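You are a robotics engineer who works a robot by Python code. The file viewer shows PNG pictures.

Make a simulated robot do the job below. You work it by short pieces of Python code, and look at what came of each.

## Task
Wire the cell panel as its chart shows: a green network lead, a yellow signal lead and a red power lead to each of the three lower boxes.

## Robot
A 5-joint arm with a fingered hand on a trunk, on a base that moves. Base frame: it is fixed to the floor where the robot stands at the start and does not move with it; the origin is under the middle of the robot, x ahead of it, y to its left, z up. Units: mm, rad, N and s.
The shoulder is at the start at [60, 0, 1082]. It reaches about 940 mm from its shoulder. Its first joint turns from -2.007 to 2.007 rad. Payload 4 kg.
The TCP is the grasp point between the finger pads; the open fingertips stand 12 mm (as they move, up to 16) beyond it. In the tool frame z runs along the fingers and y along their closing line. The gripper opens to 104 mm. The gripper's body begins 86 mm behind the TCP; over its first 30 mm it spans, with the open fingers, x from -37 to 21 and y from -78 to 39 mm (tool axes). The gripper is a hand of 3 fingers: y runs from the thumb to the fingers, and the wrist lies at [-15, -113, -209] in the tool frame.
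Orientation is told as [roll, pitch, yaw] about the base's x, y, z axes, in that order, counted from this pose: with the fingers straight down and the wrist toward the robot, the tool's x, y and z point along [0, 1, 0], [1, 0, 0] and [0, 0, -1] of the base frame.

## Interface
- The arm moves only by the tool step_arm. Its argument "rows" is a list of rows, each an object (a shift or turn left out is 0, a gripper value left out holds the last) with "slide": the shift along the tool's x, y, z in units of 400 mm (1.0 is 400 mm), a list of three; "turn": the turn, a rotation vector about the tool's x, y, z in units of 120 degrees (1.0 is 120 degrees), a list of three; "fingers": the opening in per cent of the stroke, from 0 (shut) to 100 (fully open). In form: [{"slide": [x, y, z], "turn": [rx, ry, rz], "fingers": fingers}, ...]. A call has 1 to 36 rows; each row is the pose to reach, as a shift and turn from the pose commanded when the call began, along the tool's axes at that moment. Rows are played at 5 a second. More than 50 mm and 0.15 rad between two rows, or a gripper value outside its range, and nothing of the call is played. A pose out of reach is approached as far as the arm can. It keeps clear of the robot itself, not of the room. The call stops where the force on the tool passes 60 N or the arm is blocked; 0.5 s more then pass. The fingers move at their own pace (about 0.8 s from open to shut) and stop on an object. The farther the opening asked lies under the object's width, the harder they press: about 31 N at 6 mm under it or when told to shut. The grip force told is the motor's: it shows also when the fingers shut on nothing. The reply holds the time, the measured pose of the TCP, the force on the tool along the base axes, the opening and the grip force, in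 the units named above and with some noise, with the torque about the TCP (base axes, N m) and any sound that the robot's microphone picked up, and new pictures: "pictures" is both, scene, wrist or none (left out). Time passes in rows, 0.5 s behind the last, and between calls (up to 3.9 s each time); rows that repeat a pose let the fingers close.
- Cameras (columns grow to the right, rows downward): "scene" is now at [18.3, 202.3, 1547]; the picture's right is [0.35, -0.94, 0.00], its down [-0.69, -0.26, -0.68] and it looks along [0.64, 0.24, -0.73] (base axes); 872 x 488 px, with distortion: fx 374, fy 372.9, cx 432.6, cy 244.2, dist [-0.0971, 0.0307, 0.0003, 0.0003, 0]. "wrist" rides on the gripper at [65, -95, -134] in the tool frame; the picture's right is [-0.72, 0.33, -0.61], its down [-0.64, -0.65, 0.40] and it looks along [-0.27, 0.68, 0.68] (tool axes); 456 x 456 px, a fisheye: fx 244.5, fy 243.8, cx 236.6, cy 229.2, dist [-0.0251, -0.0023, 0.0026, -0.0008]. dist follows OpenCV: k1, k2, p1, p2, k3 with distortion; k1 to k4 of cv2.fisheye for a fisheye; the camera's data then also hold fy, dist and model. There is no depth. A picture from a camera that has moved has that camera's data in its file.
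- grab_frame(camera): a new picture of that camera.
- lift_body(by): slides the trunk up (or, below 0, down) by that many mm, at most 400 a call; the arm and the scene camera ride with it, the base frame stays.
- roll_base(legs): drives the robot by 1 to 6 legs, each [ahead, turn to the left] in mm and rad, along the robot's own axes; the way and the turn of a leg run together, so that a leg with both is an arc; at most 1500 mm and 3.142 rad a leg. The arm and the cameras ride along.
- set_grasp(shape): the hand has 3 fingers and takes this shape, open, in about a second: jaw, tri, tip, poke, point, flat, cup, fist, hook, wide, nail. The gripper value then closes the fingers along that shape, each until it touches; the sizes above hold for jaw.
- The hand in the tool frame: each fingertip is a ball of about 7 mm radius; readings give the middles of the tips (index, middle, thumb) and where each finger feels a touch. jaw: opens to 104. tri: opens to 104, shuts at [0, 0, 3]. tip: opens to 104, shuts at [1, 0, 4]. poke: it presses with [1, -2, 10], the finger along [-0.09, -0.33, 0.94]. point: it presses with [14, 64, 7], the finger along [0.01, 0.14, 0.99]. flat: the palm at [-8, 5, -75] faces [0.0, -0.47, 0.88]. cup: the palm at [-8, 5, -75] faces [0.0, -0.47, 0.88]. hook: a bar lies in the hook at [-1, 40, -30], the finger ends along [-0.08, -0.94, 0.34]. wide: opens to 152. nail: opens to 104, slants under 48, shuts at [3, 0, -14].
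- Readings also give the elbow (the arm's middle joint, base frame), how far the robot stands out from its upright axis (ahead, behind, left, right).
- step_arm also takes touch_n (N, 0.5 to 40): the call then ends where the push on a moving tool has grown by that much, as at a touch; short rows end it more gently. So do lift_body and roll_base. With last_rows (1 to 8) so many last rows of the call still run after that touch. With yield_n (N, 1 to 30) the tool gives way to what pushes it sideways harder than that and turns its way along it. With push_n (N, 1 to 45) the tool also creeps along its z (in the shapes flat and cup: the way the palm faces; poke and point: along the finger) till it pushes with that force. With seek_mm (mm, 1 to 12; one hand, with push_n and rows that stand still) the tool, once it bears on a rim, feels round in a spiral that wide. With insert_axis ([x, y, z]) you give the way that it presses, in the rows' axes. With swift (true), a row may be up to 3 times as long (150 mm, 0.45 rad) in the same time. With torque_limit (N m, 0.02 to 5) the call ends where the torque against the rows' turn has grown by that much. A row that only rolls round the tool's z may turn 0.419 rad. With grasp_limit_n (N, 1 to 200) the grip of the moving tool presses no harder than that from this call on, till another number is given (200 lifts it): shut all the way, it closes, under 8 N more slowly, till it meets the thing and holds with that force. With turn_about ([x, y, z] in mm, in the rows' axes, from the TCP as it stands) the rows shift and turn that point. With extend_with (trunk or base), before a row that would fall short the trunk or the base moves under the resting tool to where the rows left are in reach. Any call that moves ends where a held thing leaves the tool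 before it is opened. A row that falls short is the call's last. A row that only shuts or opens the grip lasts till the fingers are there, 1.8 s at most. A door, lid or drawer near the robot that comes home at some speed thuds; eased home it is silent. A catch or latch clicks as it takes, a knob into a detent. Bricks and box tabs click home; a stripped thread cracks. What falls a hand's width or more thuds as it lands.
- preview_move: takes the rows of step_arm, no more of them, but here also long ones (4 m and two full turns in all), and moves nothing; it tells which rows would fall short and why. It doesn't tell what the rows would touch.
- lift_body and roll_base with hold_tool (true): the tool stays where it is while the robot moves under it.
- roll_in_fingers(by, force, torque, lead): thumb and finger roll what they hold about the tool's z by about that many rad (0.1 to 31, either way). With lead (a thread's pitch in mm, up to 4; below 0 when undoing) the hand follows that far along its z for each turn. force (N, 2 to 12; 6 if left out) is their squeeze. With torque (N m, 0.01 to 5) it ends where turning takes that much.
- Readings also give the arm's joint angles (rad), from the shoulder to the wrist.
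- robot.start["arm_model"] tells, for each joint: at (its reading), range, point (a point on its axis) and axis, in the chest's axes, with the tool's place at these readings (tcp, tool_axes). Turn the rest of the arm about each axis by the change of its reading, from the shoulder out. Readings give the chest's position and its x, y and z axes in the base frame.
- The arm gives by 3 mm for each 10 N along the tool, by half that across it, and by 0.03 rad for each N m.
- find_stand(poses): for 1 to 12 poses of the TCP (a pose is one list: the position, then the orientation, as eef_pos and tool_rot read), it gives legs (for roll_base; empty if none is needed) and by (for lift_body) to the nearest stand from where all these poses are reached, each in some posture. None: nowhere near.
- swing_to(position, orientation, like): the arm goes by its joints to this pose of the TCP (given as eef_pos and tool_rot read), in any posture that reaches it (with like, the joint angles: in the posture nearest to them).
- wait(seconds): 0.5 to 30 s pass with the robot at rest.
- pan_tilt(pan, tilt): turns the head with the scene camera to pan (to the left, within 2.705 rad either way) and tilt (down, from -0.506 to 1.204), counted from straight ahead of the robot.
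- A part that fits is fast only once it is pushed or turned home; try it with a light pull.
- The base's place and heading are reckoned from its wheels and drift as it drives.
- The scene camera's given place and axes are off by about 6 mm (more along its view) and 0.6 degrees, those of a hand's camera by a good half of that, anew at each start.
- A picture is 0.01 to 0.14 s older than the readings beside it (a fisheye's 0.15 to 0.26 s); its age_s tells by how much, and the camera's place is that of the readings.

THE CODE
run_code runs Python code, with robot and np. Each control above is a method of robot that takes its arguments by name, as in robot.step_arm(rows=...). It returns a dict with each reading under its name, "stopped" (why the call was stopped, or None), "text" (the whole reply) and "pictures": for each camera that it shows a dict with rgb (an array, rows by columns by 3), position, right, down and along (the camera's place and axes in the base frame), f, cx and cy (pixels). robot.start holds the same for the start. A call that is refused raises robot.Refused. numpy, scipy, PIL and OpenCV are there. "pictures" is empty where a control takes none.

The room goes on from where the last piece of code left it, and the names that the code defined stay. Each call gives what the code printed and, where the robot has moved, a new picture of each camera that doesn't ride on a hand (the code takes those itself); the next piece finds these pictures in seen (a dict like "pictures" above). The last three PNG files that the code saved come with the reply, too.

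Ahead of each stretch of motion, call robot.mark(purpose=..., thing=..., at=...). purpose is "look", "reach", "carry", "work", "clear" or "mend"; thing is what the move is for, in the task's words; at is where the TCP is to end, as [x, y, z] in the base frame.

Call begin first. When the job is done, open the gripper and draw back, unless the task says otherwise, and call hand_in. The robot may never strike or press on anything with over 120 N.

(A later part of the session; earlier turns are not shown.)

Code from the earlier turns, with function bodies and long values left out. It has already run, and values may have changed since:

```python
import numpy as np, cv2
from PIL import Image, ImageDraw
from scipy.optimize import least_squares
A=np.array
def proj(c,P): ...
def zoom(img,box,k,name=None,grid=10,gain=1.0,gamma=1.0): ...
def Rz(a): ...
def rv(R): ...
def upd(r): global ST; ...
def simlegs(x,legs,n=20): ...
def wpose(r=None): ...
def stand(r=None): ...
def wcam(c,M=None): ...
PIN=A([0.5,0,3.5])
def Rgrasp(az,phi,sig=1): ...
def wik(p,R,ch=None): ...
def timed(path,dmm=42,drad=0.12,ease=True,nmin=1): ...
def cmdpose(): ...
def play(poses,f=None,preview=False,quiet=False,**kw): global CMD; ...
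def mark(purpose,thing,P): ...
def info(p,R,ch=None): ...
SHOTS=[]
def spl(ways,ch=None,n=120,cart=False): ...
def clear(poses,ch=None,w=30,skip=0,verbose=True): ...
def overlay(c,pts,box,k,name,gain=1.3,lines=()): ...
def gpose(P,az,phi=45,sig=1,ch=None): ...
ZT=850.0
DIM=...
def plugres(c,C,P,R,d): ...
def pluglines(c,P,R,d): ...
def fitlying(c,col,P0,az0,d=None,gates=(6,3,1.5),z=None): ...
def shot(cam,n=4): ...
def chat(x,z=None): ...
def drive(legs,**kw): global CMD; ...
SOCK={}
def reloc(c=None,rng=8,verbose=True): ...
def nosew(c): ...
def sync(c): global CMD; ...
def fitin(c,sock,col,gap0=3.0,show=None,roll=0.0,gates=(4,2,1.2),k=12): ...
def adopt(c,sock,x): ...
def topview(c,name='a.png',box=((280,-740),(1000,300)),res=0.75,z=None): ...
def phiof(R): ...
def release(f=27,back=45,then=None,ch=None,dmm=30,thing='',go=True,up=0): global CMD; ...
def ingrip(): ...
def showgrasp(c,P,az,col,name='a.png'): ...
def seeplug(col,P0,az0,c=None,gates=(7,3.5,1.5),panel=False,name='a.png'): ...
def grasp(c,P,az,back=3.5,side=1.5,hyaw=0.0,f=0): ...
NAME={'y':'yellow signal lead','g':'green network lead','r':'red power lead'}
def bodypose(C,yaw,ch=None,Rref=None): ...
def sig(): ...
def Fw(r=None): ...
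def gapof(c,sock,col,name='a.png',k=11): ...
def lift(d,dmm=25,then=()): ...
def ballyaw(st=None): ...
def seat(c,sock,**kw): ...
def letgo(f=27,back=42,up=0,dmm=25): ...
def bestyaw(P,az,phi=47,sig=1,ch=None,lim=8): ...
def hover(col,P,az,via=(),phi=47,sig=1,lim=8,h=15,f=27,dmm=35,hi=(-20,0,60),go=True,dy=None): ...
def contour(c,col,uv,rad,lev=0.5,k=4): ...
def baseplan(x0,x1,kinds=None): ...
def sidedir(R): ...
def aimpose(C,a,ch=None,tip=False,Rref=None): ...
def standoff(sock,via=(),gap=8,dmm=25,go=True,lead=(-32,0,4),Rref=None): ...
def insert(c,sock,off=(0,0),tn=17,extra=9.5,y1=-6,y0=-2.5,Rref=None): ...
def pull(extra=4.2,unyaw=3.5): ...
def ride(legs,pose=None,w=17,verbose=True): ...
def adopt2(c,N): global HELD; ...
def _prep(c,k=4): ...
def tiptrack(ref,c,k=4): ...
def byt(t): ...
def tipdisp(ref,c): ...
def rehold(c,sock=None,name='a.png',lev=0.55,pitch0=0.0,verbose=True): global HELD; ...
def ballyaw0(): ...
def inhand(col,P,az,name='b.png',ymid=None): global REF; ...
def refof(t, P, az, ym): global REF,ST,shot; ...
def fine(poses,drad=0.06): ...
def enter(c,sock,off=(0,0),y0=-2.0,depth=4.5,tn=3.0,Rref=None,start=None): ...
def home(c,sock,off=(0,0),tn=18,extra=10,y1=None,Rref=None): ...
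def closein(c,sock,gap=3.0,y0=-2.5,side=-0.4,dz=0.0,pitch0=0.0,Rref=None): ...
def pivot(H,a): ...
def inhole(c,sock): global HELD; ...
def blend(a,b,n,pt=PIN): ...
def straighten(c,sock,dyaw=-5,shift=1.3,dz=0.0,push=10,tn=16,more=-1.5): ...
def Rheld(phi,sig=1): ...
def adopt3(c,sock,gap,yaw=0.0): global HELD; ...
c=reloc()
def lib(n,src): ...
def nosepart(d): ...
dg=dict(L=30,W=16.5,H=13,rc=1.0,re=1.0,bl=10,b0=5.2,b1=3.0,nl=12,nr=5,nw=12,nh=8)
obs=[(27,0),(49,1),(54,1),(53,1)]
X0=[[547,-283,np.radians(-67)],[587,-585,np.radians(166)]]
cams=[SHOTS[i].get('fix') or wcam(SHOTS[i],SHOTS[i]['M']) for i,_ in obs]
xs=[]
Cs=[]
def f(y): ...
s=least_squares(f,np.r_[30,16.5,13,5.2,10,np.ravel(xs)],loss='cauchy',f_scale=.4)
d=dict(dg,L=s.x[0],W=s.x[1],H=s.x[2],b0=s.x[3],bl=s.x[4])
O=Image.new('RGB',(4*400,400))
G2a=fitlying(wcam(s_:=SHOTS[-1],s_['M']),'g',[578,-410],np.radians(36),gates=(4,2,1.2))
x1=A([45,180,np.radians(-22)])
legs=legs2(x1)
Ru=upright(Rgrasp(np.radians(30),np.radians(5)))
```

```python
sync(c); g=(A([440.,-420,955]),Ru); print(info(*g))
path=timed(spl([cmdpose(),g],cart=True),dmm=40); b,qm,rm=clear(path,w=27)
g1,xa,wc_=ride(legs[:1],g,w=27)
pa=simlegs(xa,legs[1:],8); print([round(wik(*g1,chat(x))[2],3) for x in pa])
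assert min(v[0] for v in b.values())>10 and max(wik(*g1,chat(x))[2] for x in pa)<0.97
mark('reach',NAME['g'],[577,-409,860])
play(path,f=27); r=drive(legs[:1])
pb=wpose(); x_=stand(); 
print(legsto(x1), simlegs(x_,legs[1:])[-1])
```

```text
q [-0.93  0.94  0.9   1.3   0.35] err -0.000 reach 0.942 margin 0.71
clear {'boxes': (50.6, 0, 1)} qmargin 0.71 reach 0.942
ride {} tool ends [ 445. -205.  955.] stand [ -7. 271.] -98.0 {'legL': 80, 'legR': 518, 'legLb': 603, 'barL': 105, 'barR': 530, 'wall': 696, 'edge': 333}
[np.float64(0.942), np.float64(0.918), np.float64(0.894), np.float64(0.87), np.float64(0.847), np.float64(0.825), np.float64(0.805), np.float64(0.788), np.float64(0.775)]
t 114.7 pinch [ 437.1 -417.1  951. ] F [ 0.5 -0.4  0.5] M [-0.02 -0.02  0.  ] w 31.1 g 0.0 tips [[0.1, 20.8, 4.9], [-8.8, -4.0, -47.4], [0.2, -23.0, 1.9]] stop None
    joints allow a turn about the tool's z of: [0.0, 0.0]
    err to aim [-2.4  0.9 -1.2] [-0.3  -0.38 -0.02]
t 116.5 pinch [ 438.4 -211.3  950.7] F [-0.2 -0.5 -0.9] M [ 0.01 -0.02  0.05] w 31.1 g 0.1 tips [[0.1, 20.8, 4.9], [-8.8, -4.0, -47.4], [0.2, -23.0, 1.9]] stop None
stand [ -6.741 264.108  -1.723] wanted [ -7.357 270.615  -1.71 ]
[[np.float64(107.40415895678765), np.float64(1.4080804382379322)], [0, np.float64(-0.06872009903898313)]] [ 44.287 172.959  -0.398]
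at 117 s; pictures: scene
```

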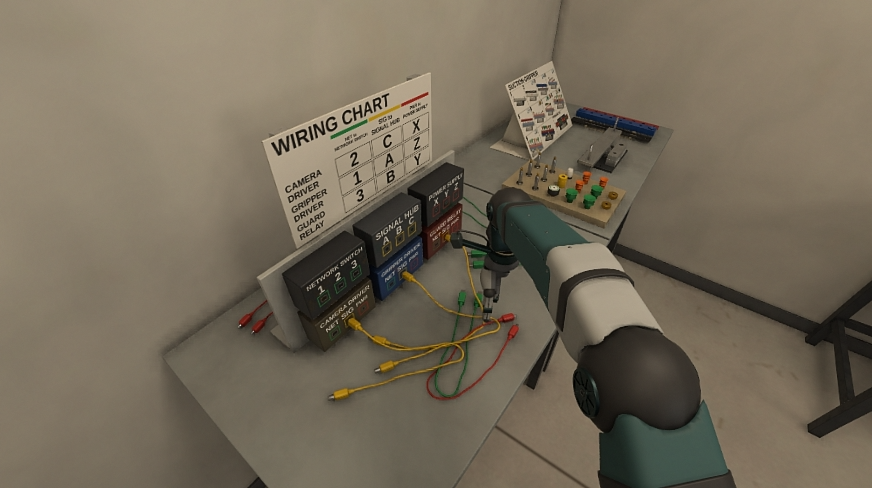

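```python
s=shot('scene'); topview(s,'a.png')
c=reloc(rng=10); print(stand())
legs=legsto(x1); print(legs); legs=legs[:1]; holdcheck(legs,wpose())
pb=wpose(); r=drive(legs,hold_tool=True); pa_=wpose(); print((pa_[0]-pb[0]).round(1),np.degrees(rv(pa_[1]@pb[1].T)).round(1))
c=reloc(rng=10); print(stand(),levelphi('guardNET')); zoom(c,(0,0,456,456),2,'b.png',grid=50,gain=1.3)
```

```text
panel n 124 med px 0.05 shift [-0.6  6.4 -0.1] rot [-0.37  0.01  0.07] sd [0.57 0.6  0.51]
[ -7.978 268.839  -1.722]
[[np.float64(112.09672370707625), np.float64(1.3779476440448999)], [0, np.float64(-0.03987470497102841)]]
hold: reach 0.771..0.935 margin 0.73 end [ 45. 180.] -19.7 {'legL': 24, 'legR': 619, 'legLb': 549, 'barL': 49, 'barR': 628, 'wall': 644, 'edge': 281}
t 128.7 pinch [ 452.8 -185.1  952.3] F [ 0.7  0.4 -0.6] M [0.   0.01 0.01] w 31.1 g 0.1 tips [[0.1, 20.8, 4.9], [-8.8, -4.0, -47.4], [0.2, -23.0, 1.9]] stop None
stand [ 44.57  187.072  -0.308] wanted [ 45.01  179.982  -0.344]
[15.  20.9  1.6] [-0.3 -0.1  2. ]
panel n 128 med px 0.05 shift [5.3 1.3 0.5] rot [-0.28 -0.01  0.77] sd [0.56 0.62 0.45]
[ 45.256 181.266  -0.295] 47.274075286738615
at 129 s; pictures: scene, a.png, b.png
```

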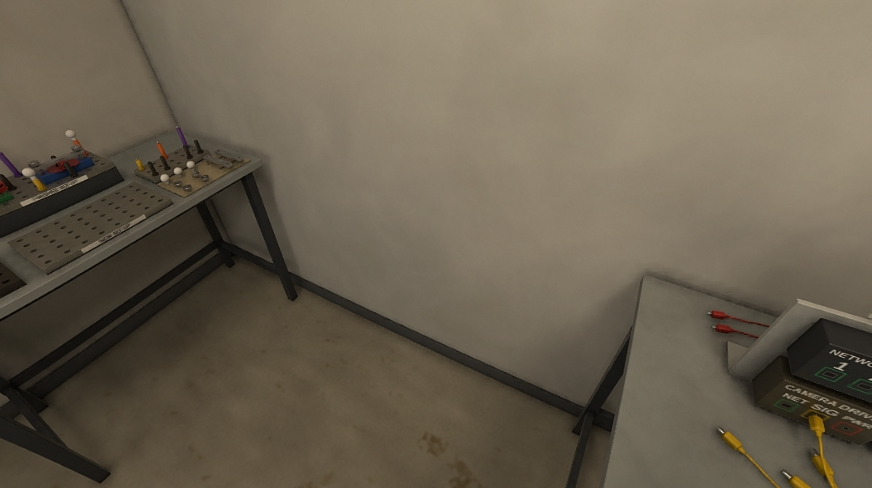

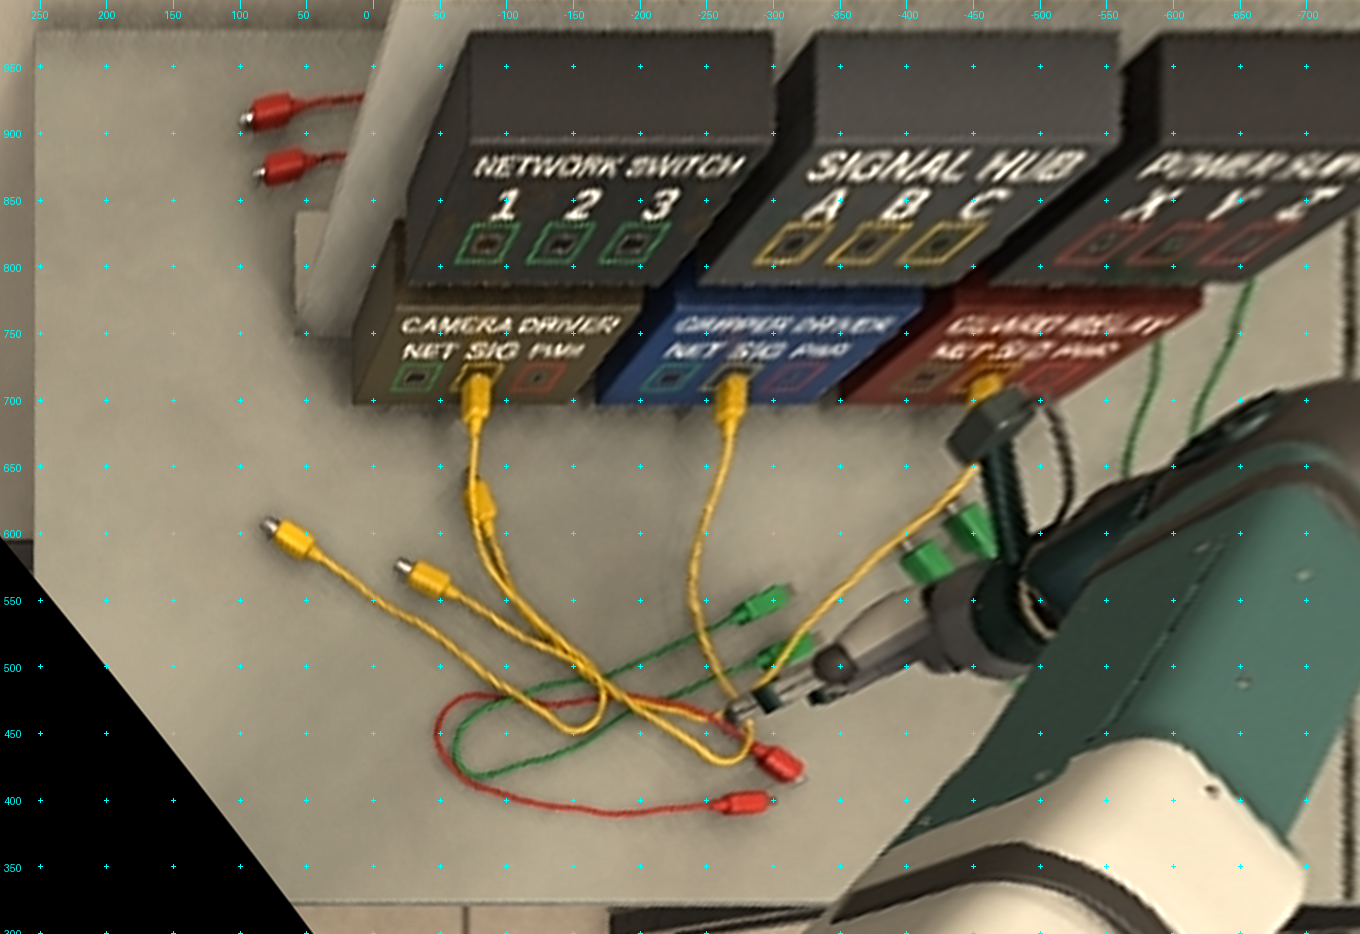

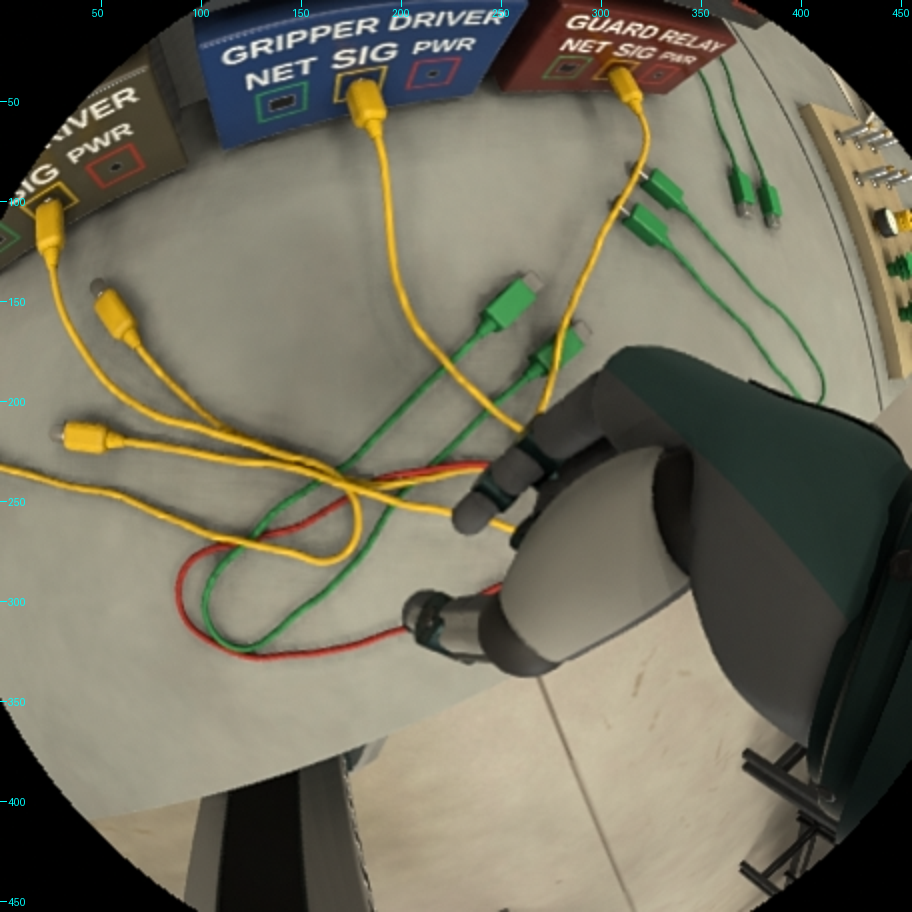

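```python
zoom(c,(0,120,300,340),5,'c.png',grid=20,gain=1.3)
P,az,K,e=fitlying(c['fix'],'g',[577,-409],np.radians(38),gates=(4,2,1.2)); print(P,np.degrees(az),e)
mark('reach',NAME['g'],[577,-409,860])
r=upd(robot.pan_tilt(pan=-0.5,tilt=0.72))
sync(c); P=A([577.3,-409,856.6]); az=38
path=hover('g',P,az,phi=2,dy=0,hi=(-6,0,62),h=17,go=False)
r=hover('g',P,az,phi=2,dy=0,hi=(-6,0,62),h=17)
c,P,az=seeplug('g',P,az,panel=True)
```

```text
[ 576.565 -409.824  856.6  ] 40.024686052343284 0.31837687973725276
clear {'table': (17.1, 10, 0)} qmargin 0.88 reach 0.904
hand yaw off 0.0 phi 0.1 q [0.61 1.   1.1  0.39 0.  ] err 0.000 reach 0.903 margin 1.07
clear {'table': (17.1, 10, 0)} qmargin 0.88 reach 0.904
hand yaw off 0.0 phi 0.1 q [0.61 1.   1.1  0.39 0.  ] err 0.000 reach 0.903 margin 1.07
t 133.2 pinch [ 575.6 -412.   874.6] F [-0.3  0.8 -0.8] M [-0.04 -0.01  0.03] w 31.1 g 0.0 tips [[0.1, 20.8, 4.9], [-8.8, -4.0, -47.4], [0.2, -23.0, 1.9]] stop None
    joints allow a turn about the tool's z of: [0.0, 0.0]
    err to aim [ 1.1 -0.8  0.9] [ 0.11 -0.05 -0.06]
panel n 151 med px 0.06 shift [0.1 0.7 0.6] rot [-0.28  0.15 -0.22] sd [0.13 0.19 0.22]
plug [ 576.3 -408.9  856.6] az 39.0 n 92 e 0.25 pinch rel [-2.8 -1.8 17.9] phi 0.1
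at 133 s; pictures: scene, c.png, a.png
```

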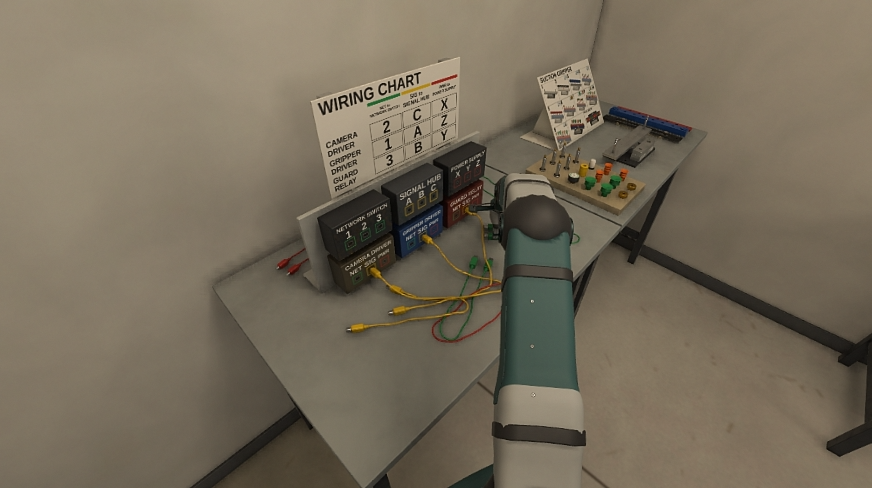

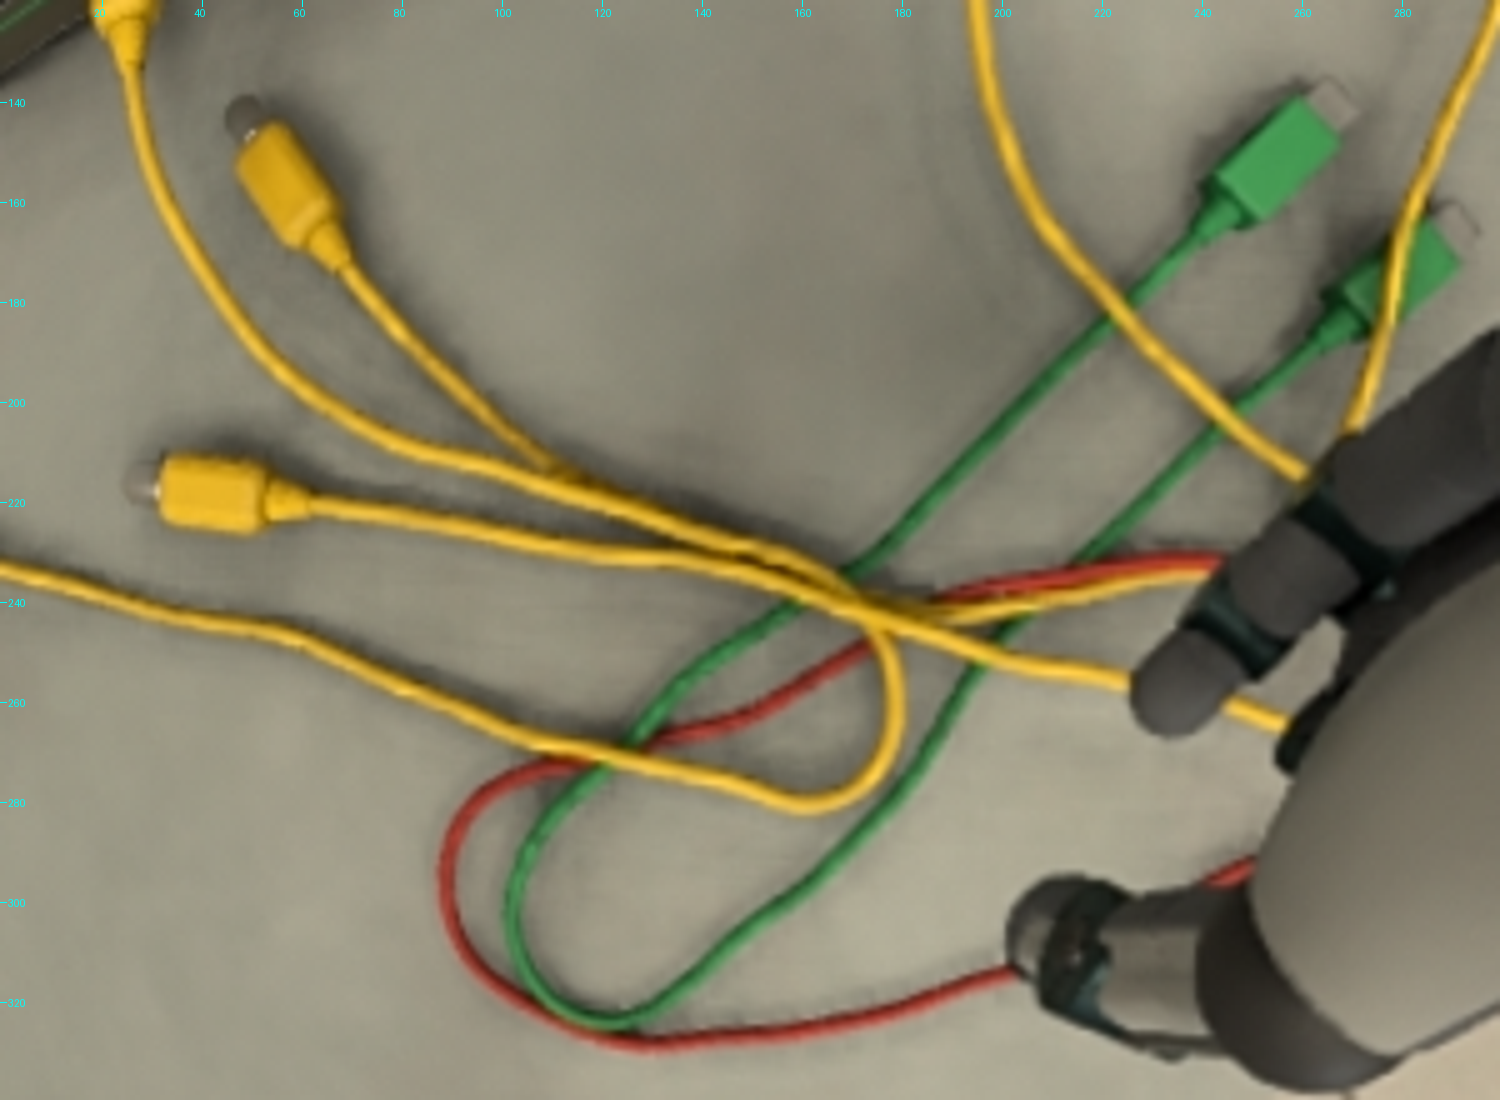

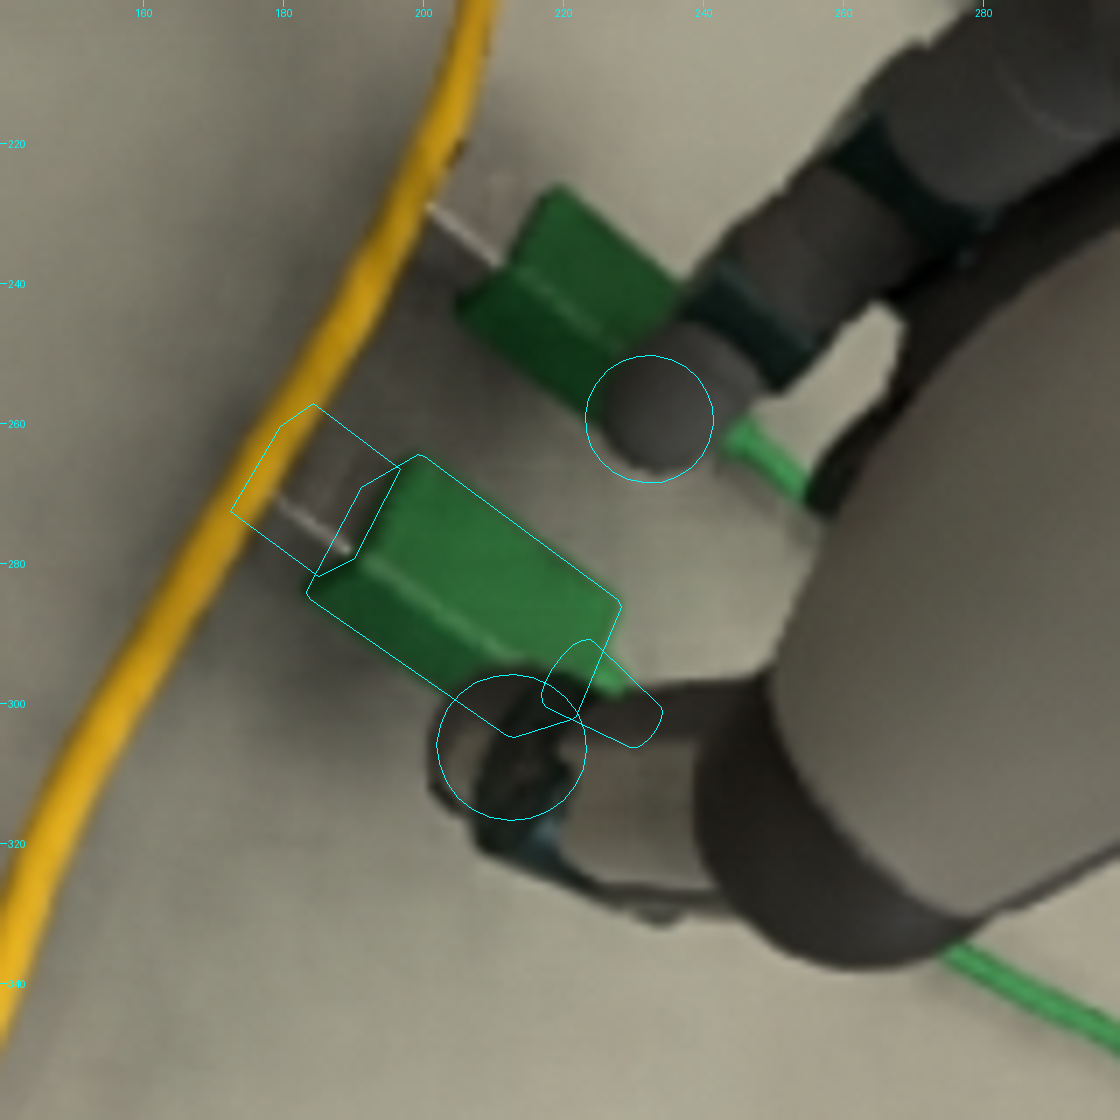

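```python
lib(24,'''
def flatpose(P,phi,az0,sig=1,ch=None):
    """level pinch at P with that lean; the azimuth follows from the stand"""
    g=fit5(A(P,float),Rgrasp(np.radians(az0),np.radians(phi),sig),Wz,ch=ch,span=1.3); return g[0],g[1],az0+np.degrees(g[2])
def leanof(R,sig): return np.degrees(np.arctan2(sig*R[2,0],-R[2,2]))
def turnflat(phi1,az0,sig=1,shift=(0,0),z1=None,go=True,drad=0.115):
    p,R=cmdpose(); P0=p+R@PIN; ph0=leanof(R,sig); P1=P0+[shift[0],shift[1],0]
    if z1 is not None: P1[2]=z1
    path=[(p,R)]; az=az0
    for t in np.linspace(0,1,31)[1:]:
        a,b,az=flatpose(P0+(P1-P0)*t,ph0+(phi1-ph0)*t,az,sig); path.append((a,b))
    path=timed(path,dmm=20,drad=drad); b,qm,rm=clear(path,w=17); print('lean %.1f -> %.1f, az -> %.1f'%(ph0,phi1,az))
    if not go: return path
    assert qm>0.02 and rm<0.99 and min(v[0] for k,v in b.items() if k!='table')>4
    play(path); return az,P1
def grasp(c,P,az,back=3.5,side=1.5,hyaw=0.0,f=0,lim=200):
    """come down round the plug till the tips touch the table, then shut"""
    sync(c); p,R=c['tool']; Rp=Rz(az); tgt=P+Rp@A([-back,0,0])+R[:,1]*-side; z0=(p+R@PIN)[2]
    zs=[z0-(z0-ZT-13)*.5,ZT+13]+list(ZT+A([11.5,10,8.5,7,5.5,4,2.5])); poses=[]
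    for i,z in enumerate(zs):
        t=1 if i else .8; Pn=(p+R@PIN)*(1-t)+tgt*t; Pn[2]=z; Ri=Rz(hyaw*t)@R
        poses.append(fit5(Pn,Ri,Ri[:,1])[:2])
    r=play(poses,touch_n=1.5)
    p,R=cmdpose(); r=play([(p+[0,0,0.3],R)]*2,f=f,grasp_limit_n=lim); return r
''')
r=grasp(c,P,az,side=0.5,lim=8)
c=reloc(); showgrasp(c,P,az,'g'); p,R=c['tool']; print('pinch',p+R@PIN)
```

```text
t 135.0 pinch [ 571.4 -410.2  861. ] F [-0.1  0.3  0.4] M [ 0.01 -0.    0.  ] w 31.1 g 0.0 tips [[0.1, 20.8, 4.9], [-8.8, -4.0, -47.4], [0.2, -23.0, 1.9]] stop stopped in row 6: the force on the tool changed by as much as was asked; the commanded pose now lies on the row's line, as far along as the tool got
    touch: [[2.8, 22.7, 12.1], -, -]
    joints allow a turn about the tool's z of: [0.0, 0.0]
    stopped in row 6: the force on the tool changed by as much as was asked; the commanded pose now lies on the row's line, as far along as the tool got
    err to aim [-1.9  0.5  8.5] [ 0.11  0.01 -0.09]
t 136.9 pinch [ 571.2 -410.1  861.3] F [0.4 0.4 1.3] M [ 0.02 -0.01 -0.01] w 10.2 g 7.5 tips [[1.7, 11.1, 3.7], [-8.9, -3.3, -52.6], [-0.4, -14.7, 3.3]] stop None
    touch: [[2.9, 7.5, 4.5], -, [0.1, -9.8, 2.2]]
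    joints allow a turn about the tool's z of: [0.0, 0.0]
    err to aim [-0.2  0.1  0. ] [0. 0. 0.]
panel n 134 med px 0.06 shift [ 1.7  0.4 -3.4] rot [-0.19  0.12  0.06] sd [0.15 0.23 0.28]
pinch [ 573.245 -409.737  857.813]
at 137 s; pictures: scene, a.png
```

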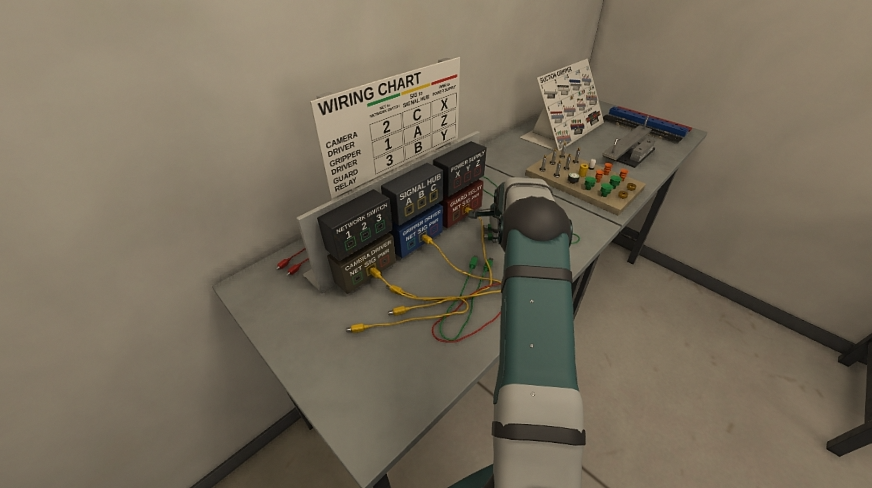

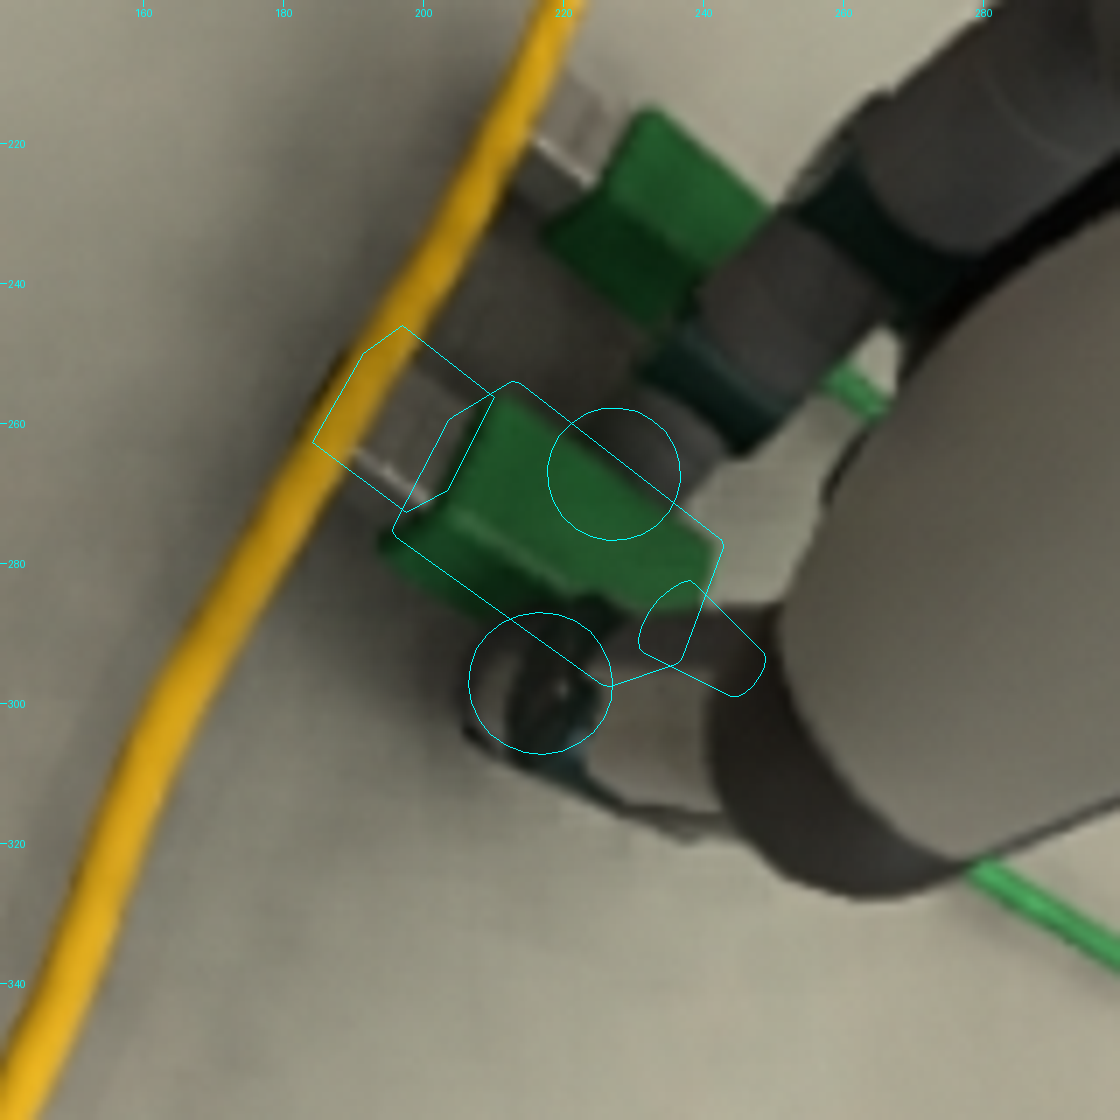

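```python
sync(c); ph=levelphi('guardNET'); print(ph)
mark('work',NAME['g'],[570,-405,860])
az1,P1=turnflat(ph,39,shift=(-5,4),z1=ZT+9.9)
Pg=A([P1[0],P1[1],ZT+6.6])+Rz(np.radians(az1))@A([3.5,0,0])
c,P,az=seeplug('g',Pg,az1,panel=True,gates=(5,3,1.5)); print(c['tool'][0]+c['tool'][1]@PIN)
```

```text
46.86146075055073
clear {'table': (1.4, 0, 1)} qmargin 1.00 reach 0.899
lean -0.1 -> 46.9, az -> -8.2
t 140.0 pinch [ 569.2 -405.6  860.2] F [ 0.2 -0.1  1.8] M [0.02 0.05 0.05] w 9.9 g 7.1 tips [[1.7, 11.1, 3.7], [-9.4, -2.2, -59.4], [1.2, -14.1, 3.6]] stop None
    touch: [[1.5, 7.1, 3.5], -, [1.1, -8.8, 2.6]]
    joints allow a turn about the tool's z of: [0.0, 0.0]
    err to aim [1.  0.2 0.3] [ 0.12 -0.37 -0.23]
panel n 133 med px 0.06 shift [1.2 1.  1. ] rot [-0.03  0.22 -0.05] sd [0.24 0.33 0.45]
plug [ 575.4 -410.4  856.6] az -18.4 n 74 e 0.41 pinch rel [-6.9  2.6  4.3] phi 46.8
[ 569.636 -405.783  860.869]
at 140 s; pictures: scene, a.png
```

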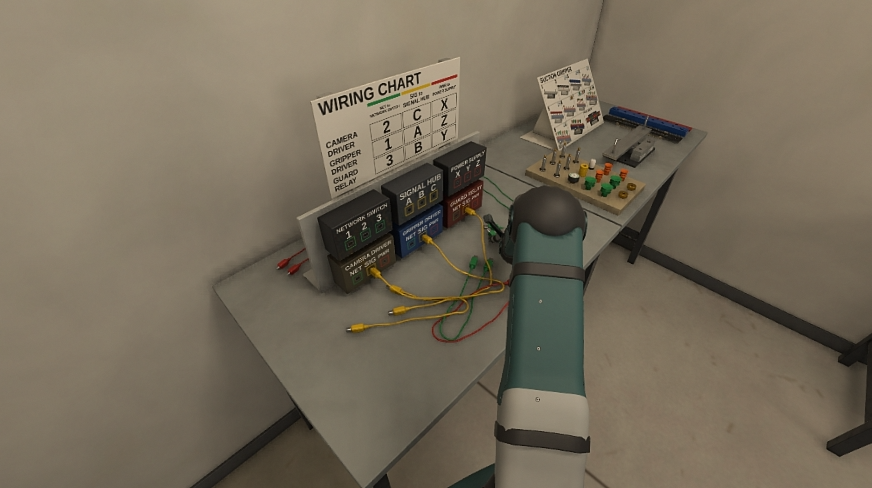

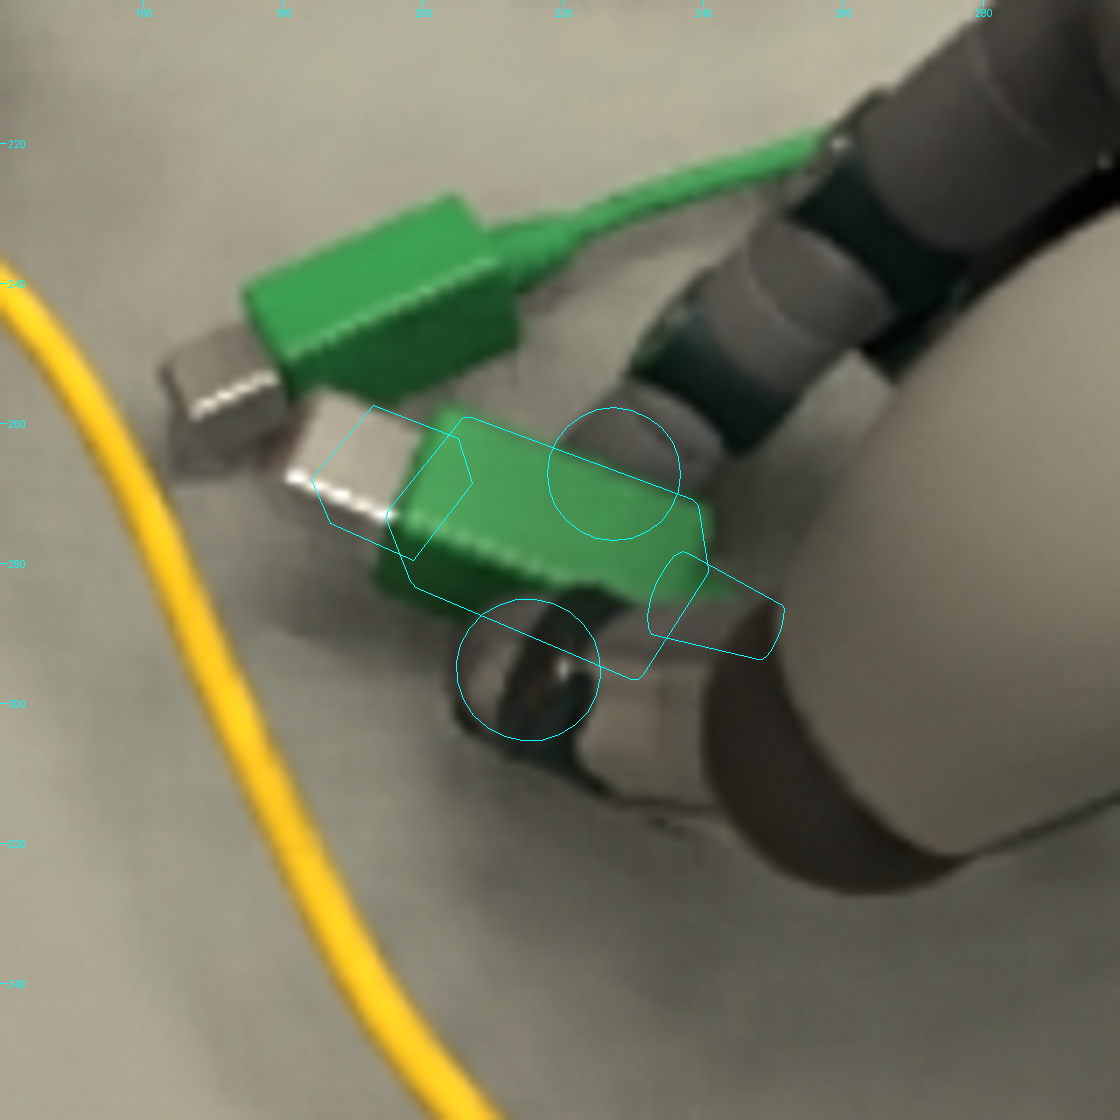

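```python
sync(c); p,R=cmdpose()
r=play([(p+[0,0,-0.7],R)],f=20)
c,P,az=seeplug('g',Pg,az1,panel=True,gates=(5,3,1.5)); print(c['tool'][0]+c['tool'][1]@PIN)
```

```text
t 141.6 pinch [ 568.3 -403.9  860. ] F [-0.6 -0.1  0.5] M [-0.02 -0.02  0.03] w 19.5 g 0.0 tips [[-0.1, 17.1, 3.6], [-9.0, -3.9, -51.1], [-0.6, -19.0, 2.4]] stop None
    joints allow a turn about the tool's z of: [0.0, 0.0]
    err to aim [-1.4  1.9 -0.2] [ 0.03 -0.4   0.1 ]
panel n 133 med px 0.06 shift [-0.6 -1.9  1.1] rot [-0.05  0.23 -0.04] sd [0.24 0.34 0.46]
plug [ 574.8 -405.1  856.6] az -11.9 n 42 e 0.64 pinch rel [-5.7 -1.2  3.7] phi 46.8
[ 568.949 -405.069  860.314]
at 142 s; pictures: scene, a.png
```

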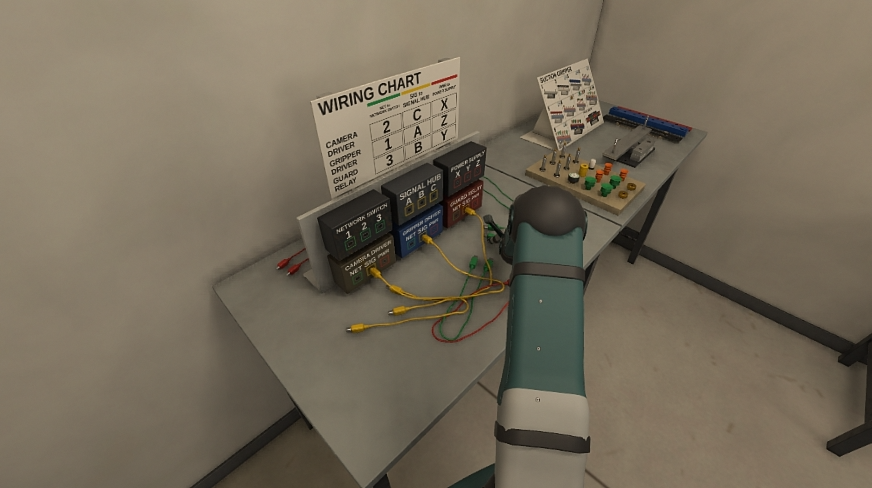

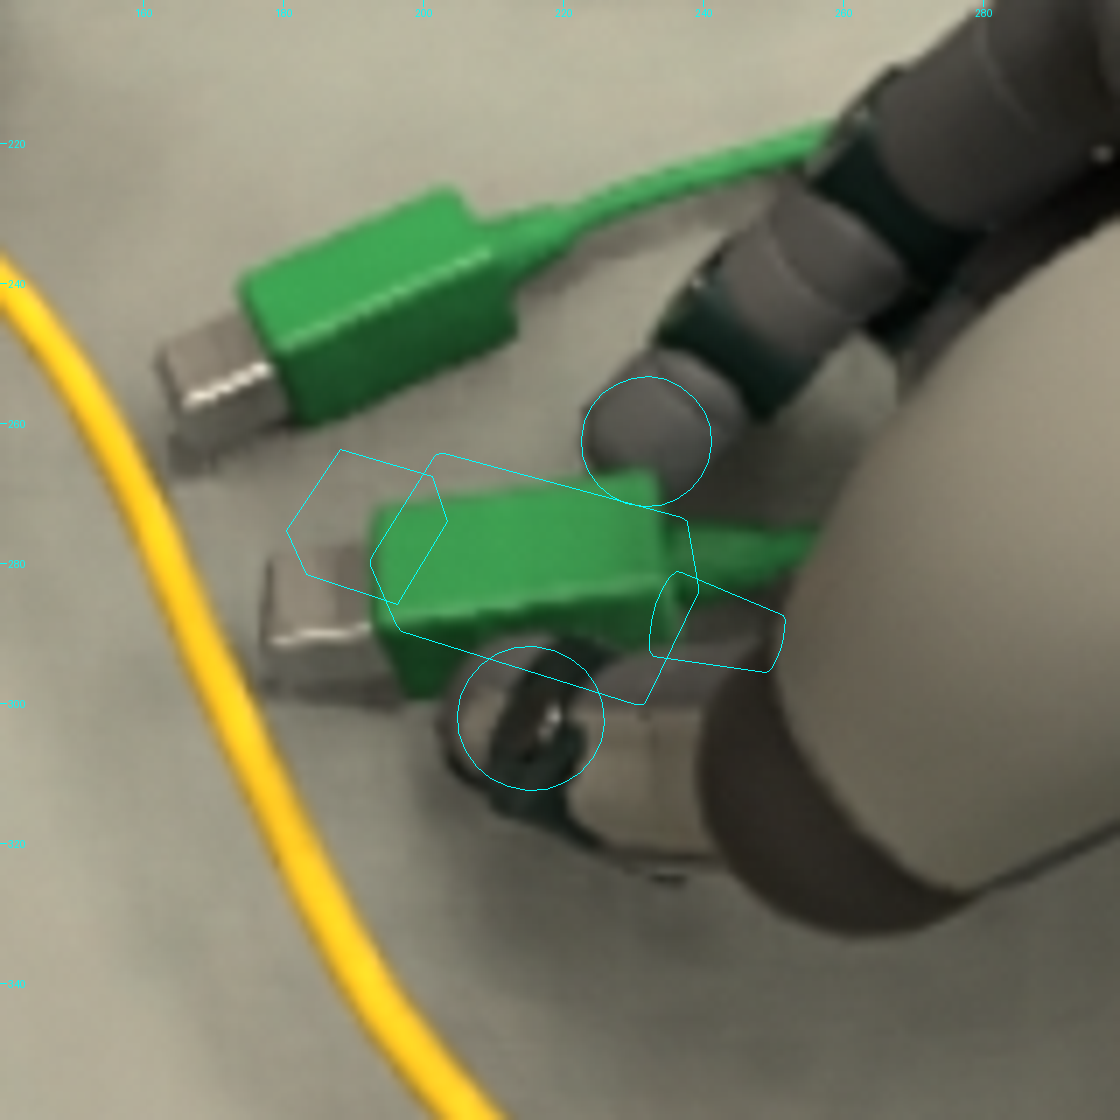

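```python
lib(25,'''
def edgefit(cam,P,R,d,free,iters=(3.5,2.0,1.2),prior=None,mask=None,nose=True):
    """fit the box-shaped plug's visible edges. free: list of 6-vectors (shift, turn in plug axes)"""
    im=np.asarray(cam['rgb'],np.float32); B=A(free,float); x=np.zeros(len(B))
    def mk(y): w=y@B; return P+R@w[:3],R@Rv(w[3:])
    def edges(Q,Rq):
        out=[]; e=Rq.T@(cam['position']-Q)
        for bi,(c0,h) in enumerate([(np.zeros(3),A([d['L'],d['W'],d['H']])/2-.15)]+([(A([d['L']/2+d['nl']/2,0,0]),A([d['nl'],d['nw'],d['nh']])/2)] if nose else [])):
            for a in range(3):
                j,k=(a+1)%3,(a+2)%3
                for sj in (-1,1):
                    for sk in (-1,1):
                        vj=sj*(e[j]-c0[j])-h[j]>3; vk=sk*(e[k]-c0[k])-h[k]>3
                        if not (vj or vk): continue
                        if bi==1 and ((j==0 and sj<0) or (k==0 and sk<0)): continue
                        for t in np.arange(-h[a]+2,h[a]-1.9,1.3):
                            p=c0.copy(); p[a]+=t; p[j]+=sj*h[j]; p[k]+=sk*h[k]; out.append((p,np.eye(3)[a],bi,vj and vk))
        return out
    for hw in iters:
        Q,Rq=mk(x); E=edges(Q,Rq); X=A([e[0] for e in E]); T=A([e[1] for e in E]); bi=A([e[2] for e in E]); cr=A([e[3] for e in E])
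        uv=proj(cam,Q+X@Rq.T); ta=proj(cam,Q+(X+T)@Rq.T)-uv; ta/=np.linalg.norm(ta,axis=1)[:,None]; nn=np.stack([ta[:,1],-ta[:,0]],1)
        ok=np.ones(len(uv),bool) if mask is None else mask(uv)
        hb=sdist(hull2(proj(cam,Q+parts(d)[0]@Rq.T)),uv); ok&=~((bi==1)&(hb<1.5))
        ok&=~((bi==0)&(sdist(hull2(proj(cam,Q+parts(d)[1]@Rq.T)),uv)<1.5)&(X[:,0]<-d['L']/2+1))
        ts=np.arange(-hw-1.5,hw+1.51,.25); G=uv[:,None]+nn[:,None]*ts[None,:,None]
        S=np.mean([samp(im,G+ta[:,None]*o) for o in (-.8,0,.8)],0); D=S[:,4:]-S[:,:-4]; tm=ts[2:-2]
        gr=S[...,1]-(S[...,0]+S[...,2])/2; gr=gr/(S.sum(2)+40)*3
        g=np.linalg.norm(D,axis=2)*np.exp(-.5*(tm/hw/1.2)**2); am=g.argmax(1); pk=g.max(1); i=np.arange(len(uv))
        gl,gh=gr[i,np.clip(am+2-7,0,len(ts)-1)],gr[i,np.clip(am+2+7,0,len(ts)-1)]
        ok&=(pk>7)&(np.abs(tm[am])<=hw)
        ok&=np.where(bi==0,np.where(cr,np.minimum(gl,gh)>.2,(np.maximum(gl,gh)>.25)&(np.minimum(gl,gh)<.2)),~cr&(np.maximum(gl,gh)<.15))
        Wt=np.clip(g-.7*pk[:,None],0,None)*(np.abs(tm[None]-tm[am][:,None])<1.3); cen=(Wt*tm).sum(1)/(Wt.sum(1)+1e-9); K=uv+nn*cen[:,None]
        def f(y):
            Q,Rq=mk(y); e=((proj(cam,Q+X[ok]@Rq.T)-K[ok])*nn[ok]).sum(1)*np.where(bi[ok]==1,.6,1); s=hw/3
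            e=np.sign(e)*np.sqrt(np.log1p((e/s)**2))*s
            return np.r_[e/0.6,y/(prior if prior is not None else 1e3)]
        s=least_squares(f,x,x_scale=np.where(np.abs(B[:,3:]).sum(1)>0,.05,1)); x=s.x
    sd=np.sqrt(np.diag(np.linalg.pinv(s.jac.T@s.jac)))
    return mk(x),x,K[ok],float(np.abs(s.fun[:ok.sum()]).mean()*.6),sd
def handmask(c):
    tx,ty=proj(toolcam(c),A(c['st']['fingertips'][2]))
    def m(uv):
        x,y=uv.T; th=(np.hypot(x-tx-1,y-ty-1.5)<14.5)|((x>tx)&(x<300)&(y>ty-14)&(y<ty+24))
        return ~(th|(np.hypot(x-300,y-283)<54)|(np.hypot(x-263,y-(ty+7))<27))
    return m
def boxlines(P,R,d):
    out=[]
    for c0,h in ((np.zeros(3),A([d['L'],d['W'],d['H']])/2),(A([d['L']/2+d['nl']/2,0,0]),A([d['nl'],d['nw'],d['nh']])/2)):
        for a in range(3):
            for sj in (-1,1):
                for sk in (-1,1):
                    p=np.zeros(3); p[(a+1)%3]=sj; p[(a+2)%3]=sk; out.append(P+(c0+A([p-np.eye(3)[a],p+np.eye(3)[a]])*h)@R.T)
    return out
def showbox(cam,P,R,K,name='a.png',extra=(),k=11):
    uv=proj(cam,P); box=[round(v) for v in (uv[0]-58,uv[1]-32,uv[0]+42,uv[1]+32)]
    I=overlay(cam,[],box,k,None,lines=boxlines(P,R,DIM['g'])+list(extra),gain=1.5); D=ImageDraw.Draw(I)
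    for a in (K-box[:2]+.5)*k: D.ellipse([a[0]-2,a[1]-2,a[0]+2,a[1]+2],fill=(255,0,255))
    J=zoom(cam,box,k,None,10,gain=1.7); O=Image.new('RGB',(I.width,I.height*2)); O.paste(I,(0,0)); O.paste(J,(0,I.height)); O.save(name)
E6=np.eye(6)
def seeplug(col,P0,az0,c=None,gates=(7,3.5,1.5),panel=False,name='a.png',spread=(0,-14,14)):
    """fit a plug lying before the hand, all relative to the wrist camera"""
    c=c or shot('wrist')
    if panel: reloc(c)
    elif 'fix' not in c: c['fix']=wcam(c,c['M']); c['tool']=cpose(c)
    fits=[fitlying(c['fix'],col,P0,np.radians(az0+s),gates=gates) for s in spread]
    P,az,K,e=max(fits,key=lambda f:len(f[2])*(1-f[3]/1.5)); p,R=c['tool']
    if col=='g':
        (P,Rp),x,K,e,sd=edgefit(c['fix'],P,Rz(az),DIM['g'],E6[[0,1,5]],iters=(2,1.2),mask=handmask(c)); az=np.arctan2(Rp[1,0],Rp[0,0]); showbox(c['fix'],P,Rp,K,name)
    else: showgrasp(c,P,az,col,name)
    print('plug',P.round(1),'az %.1f n %d e %.2f'%(np.degrees(az),len(K),e),'pinch rel',(Rz(az).T@(p+R@PIN-P)).round(1),'phi %.1f'%phiof(R),'hand az %.1f'%np.degrees(np.arctan2(R[0,1],-R[1,1])))
    return c,P,az
''')
c,P,az=seeplug('g',[576,-403],10,c=c,gates=(5,3,1.5))
# check the sizes on the fully visible neighbour
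P2,az2,K,e=fitlying(c['fix'],'g',[601,-444],np.radians(38),gates=(5,3,1.5))
(P2,R2),x,K,e,sd=edgefit(c['fix'],P2,Rz(az2),DIM['g'],E6[[0,1,5]],iters=(2,1.2)); print(P2,np.degrees(np.arctan2(R2[1,0],R2[0,0])),e); showbox(c['fix'],P2,R2,K,'b.png')
```

```text
plug [ 575.8 -404.2  856.6] az 17.5 n 80 e 0.19 pinch rel [-6.8  1.2  3.7] phi 46.8 hand az -8.4
[ 604.35  -442.326  856.6  ] 40.60254804209449 0.2144567439825555
at 142 s; pictures: a.png, b.png
```

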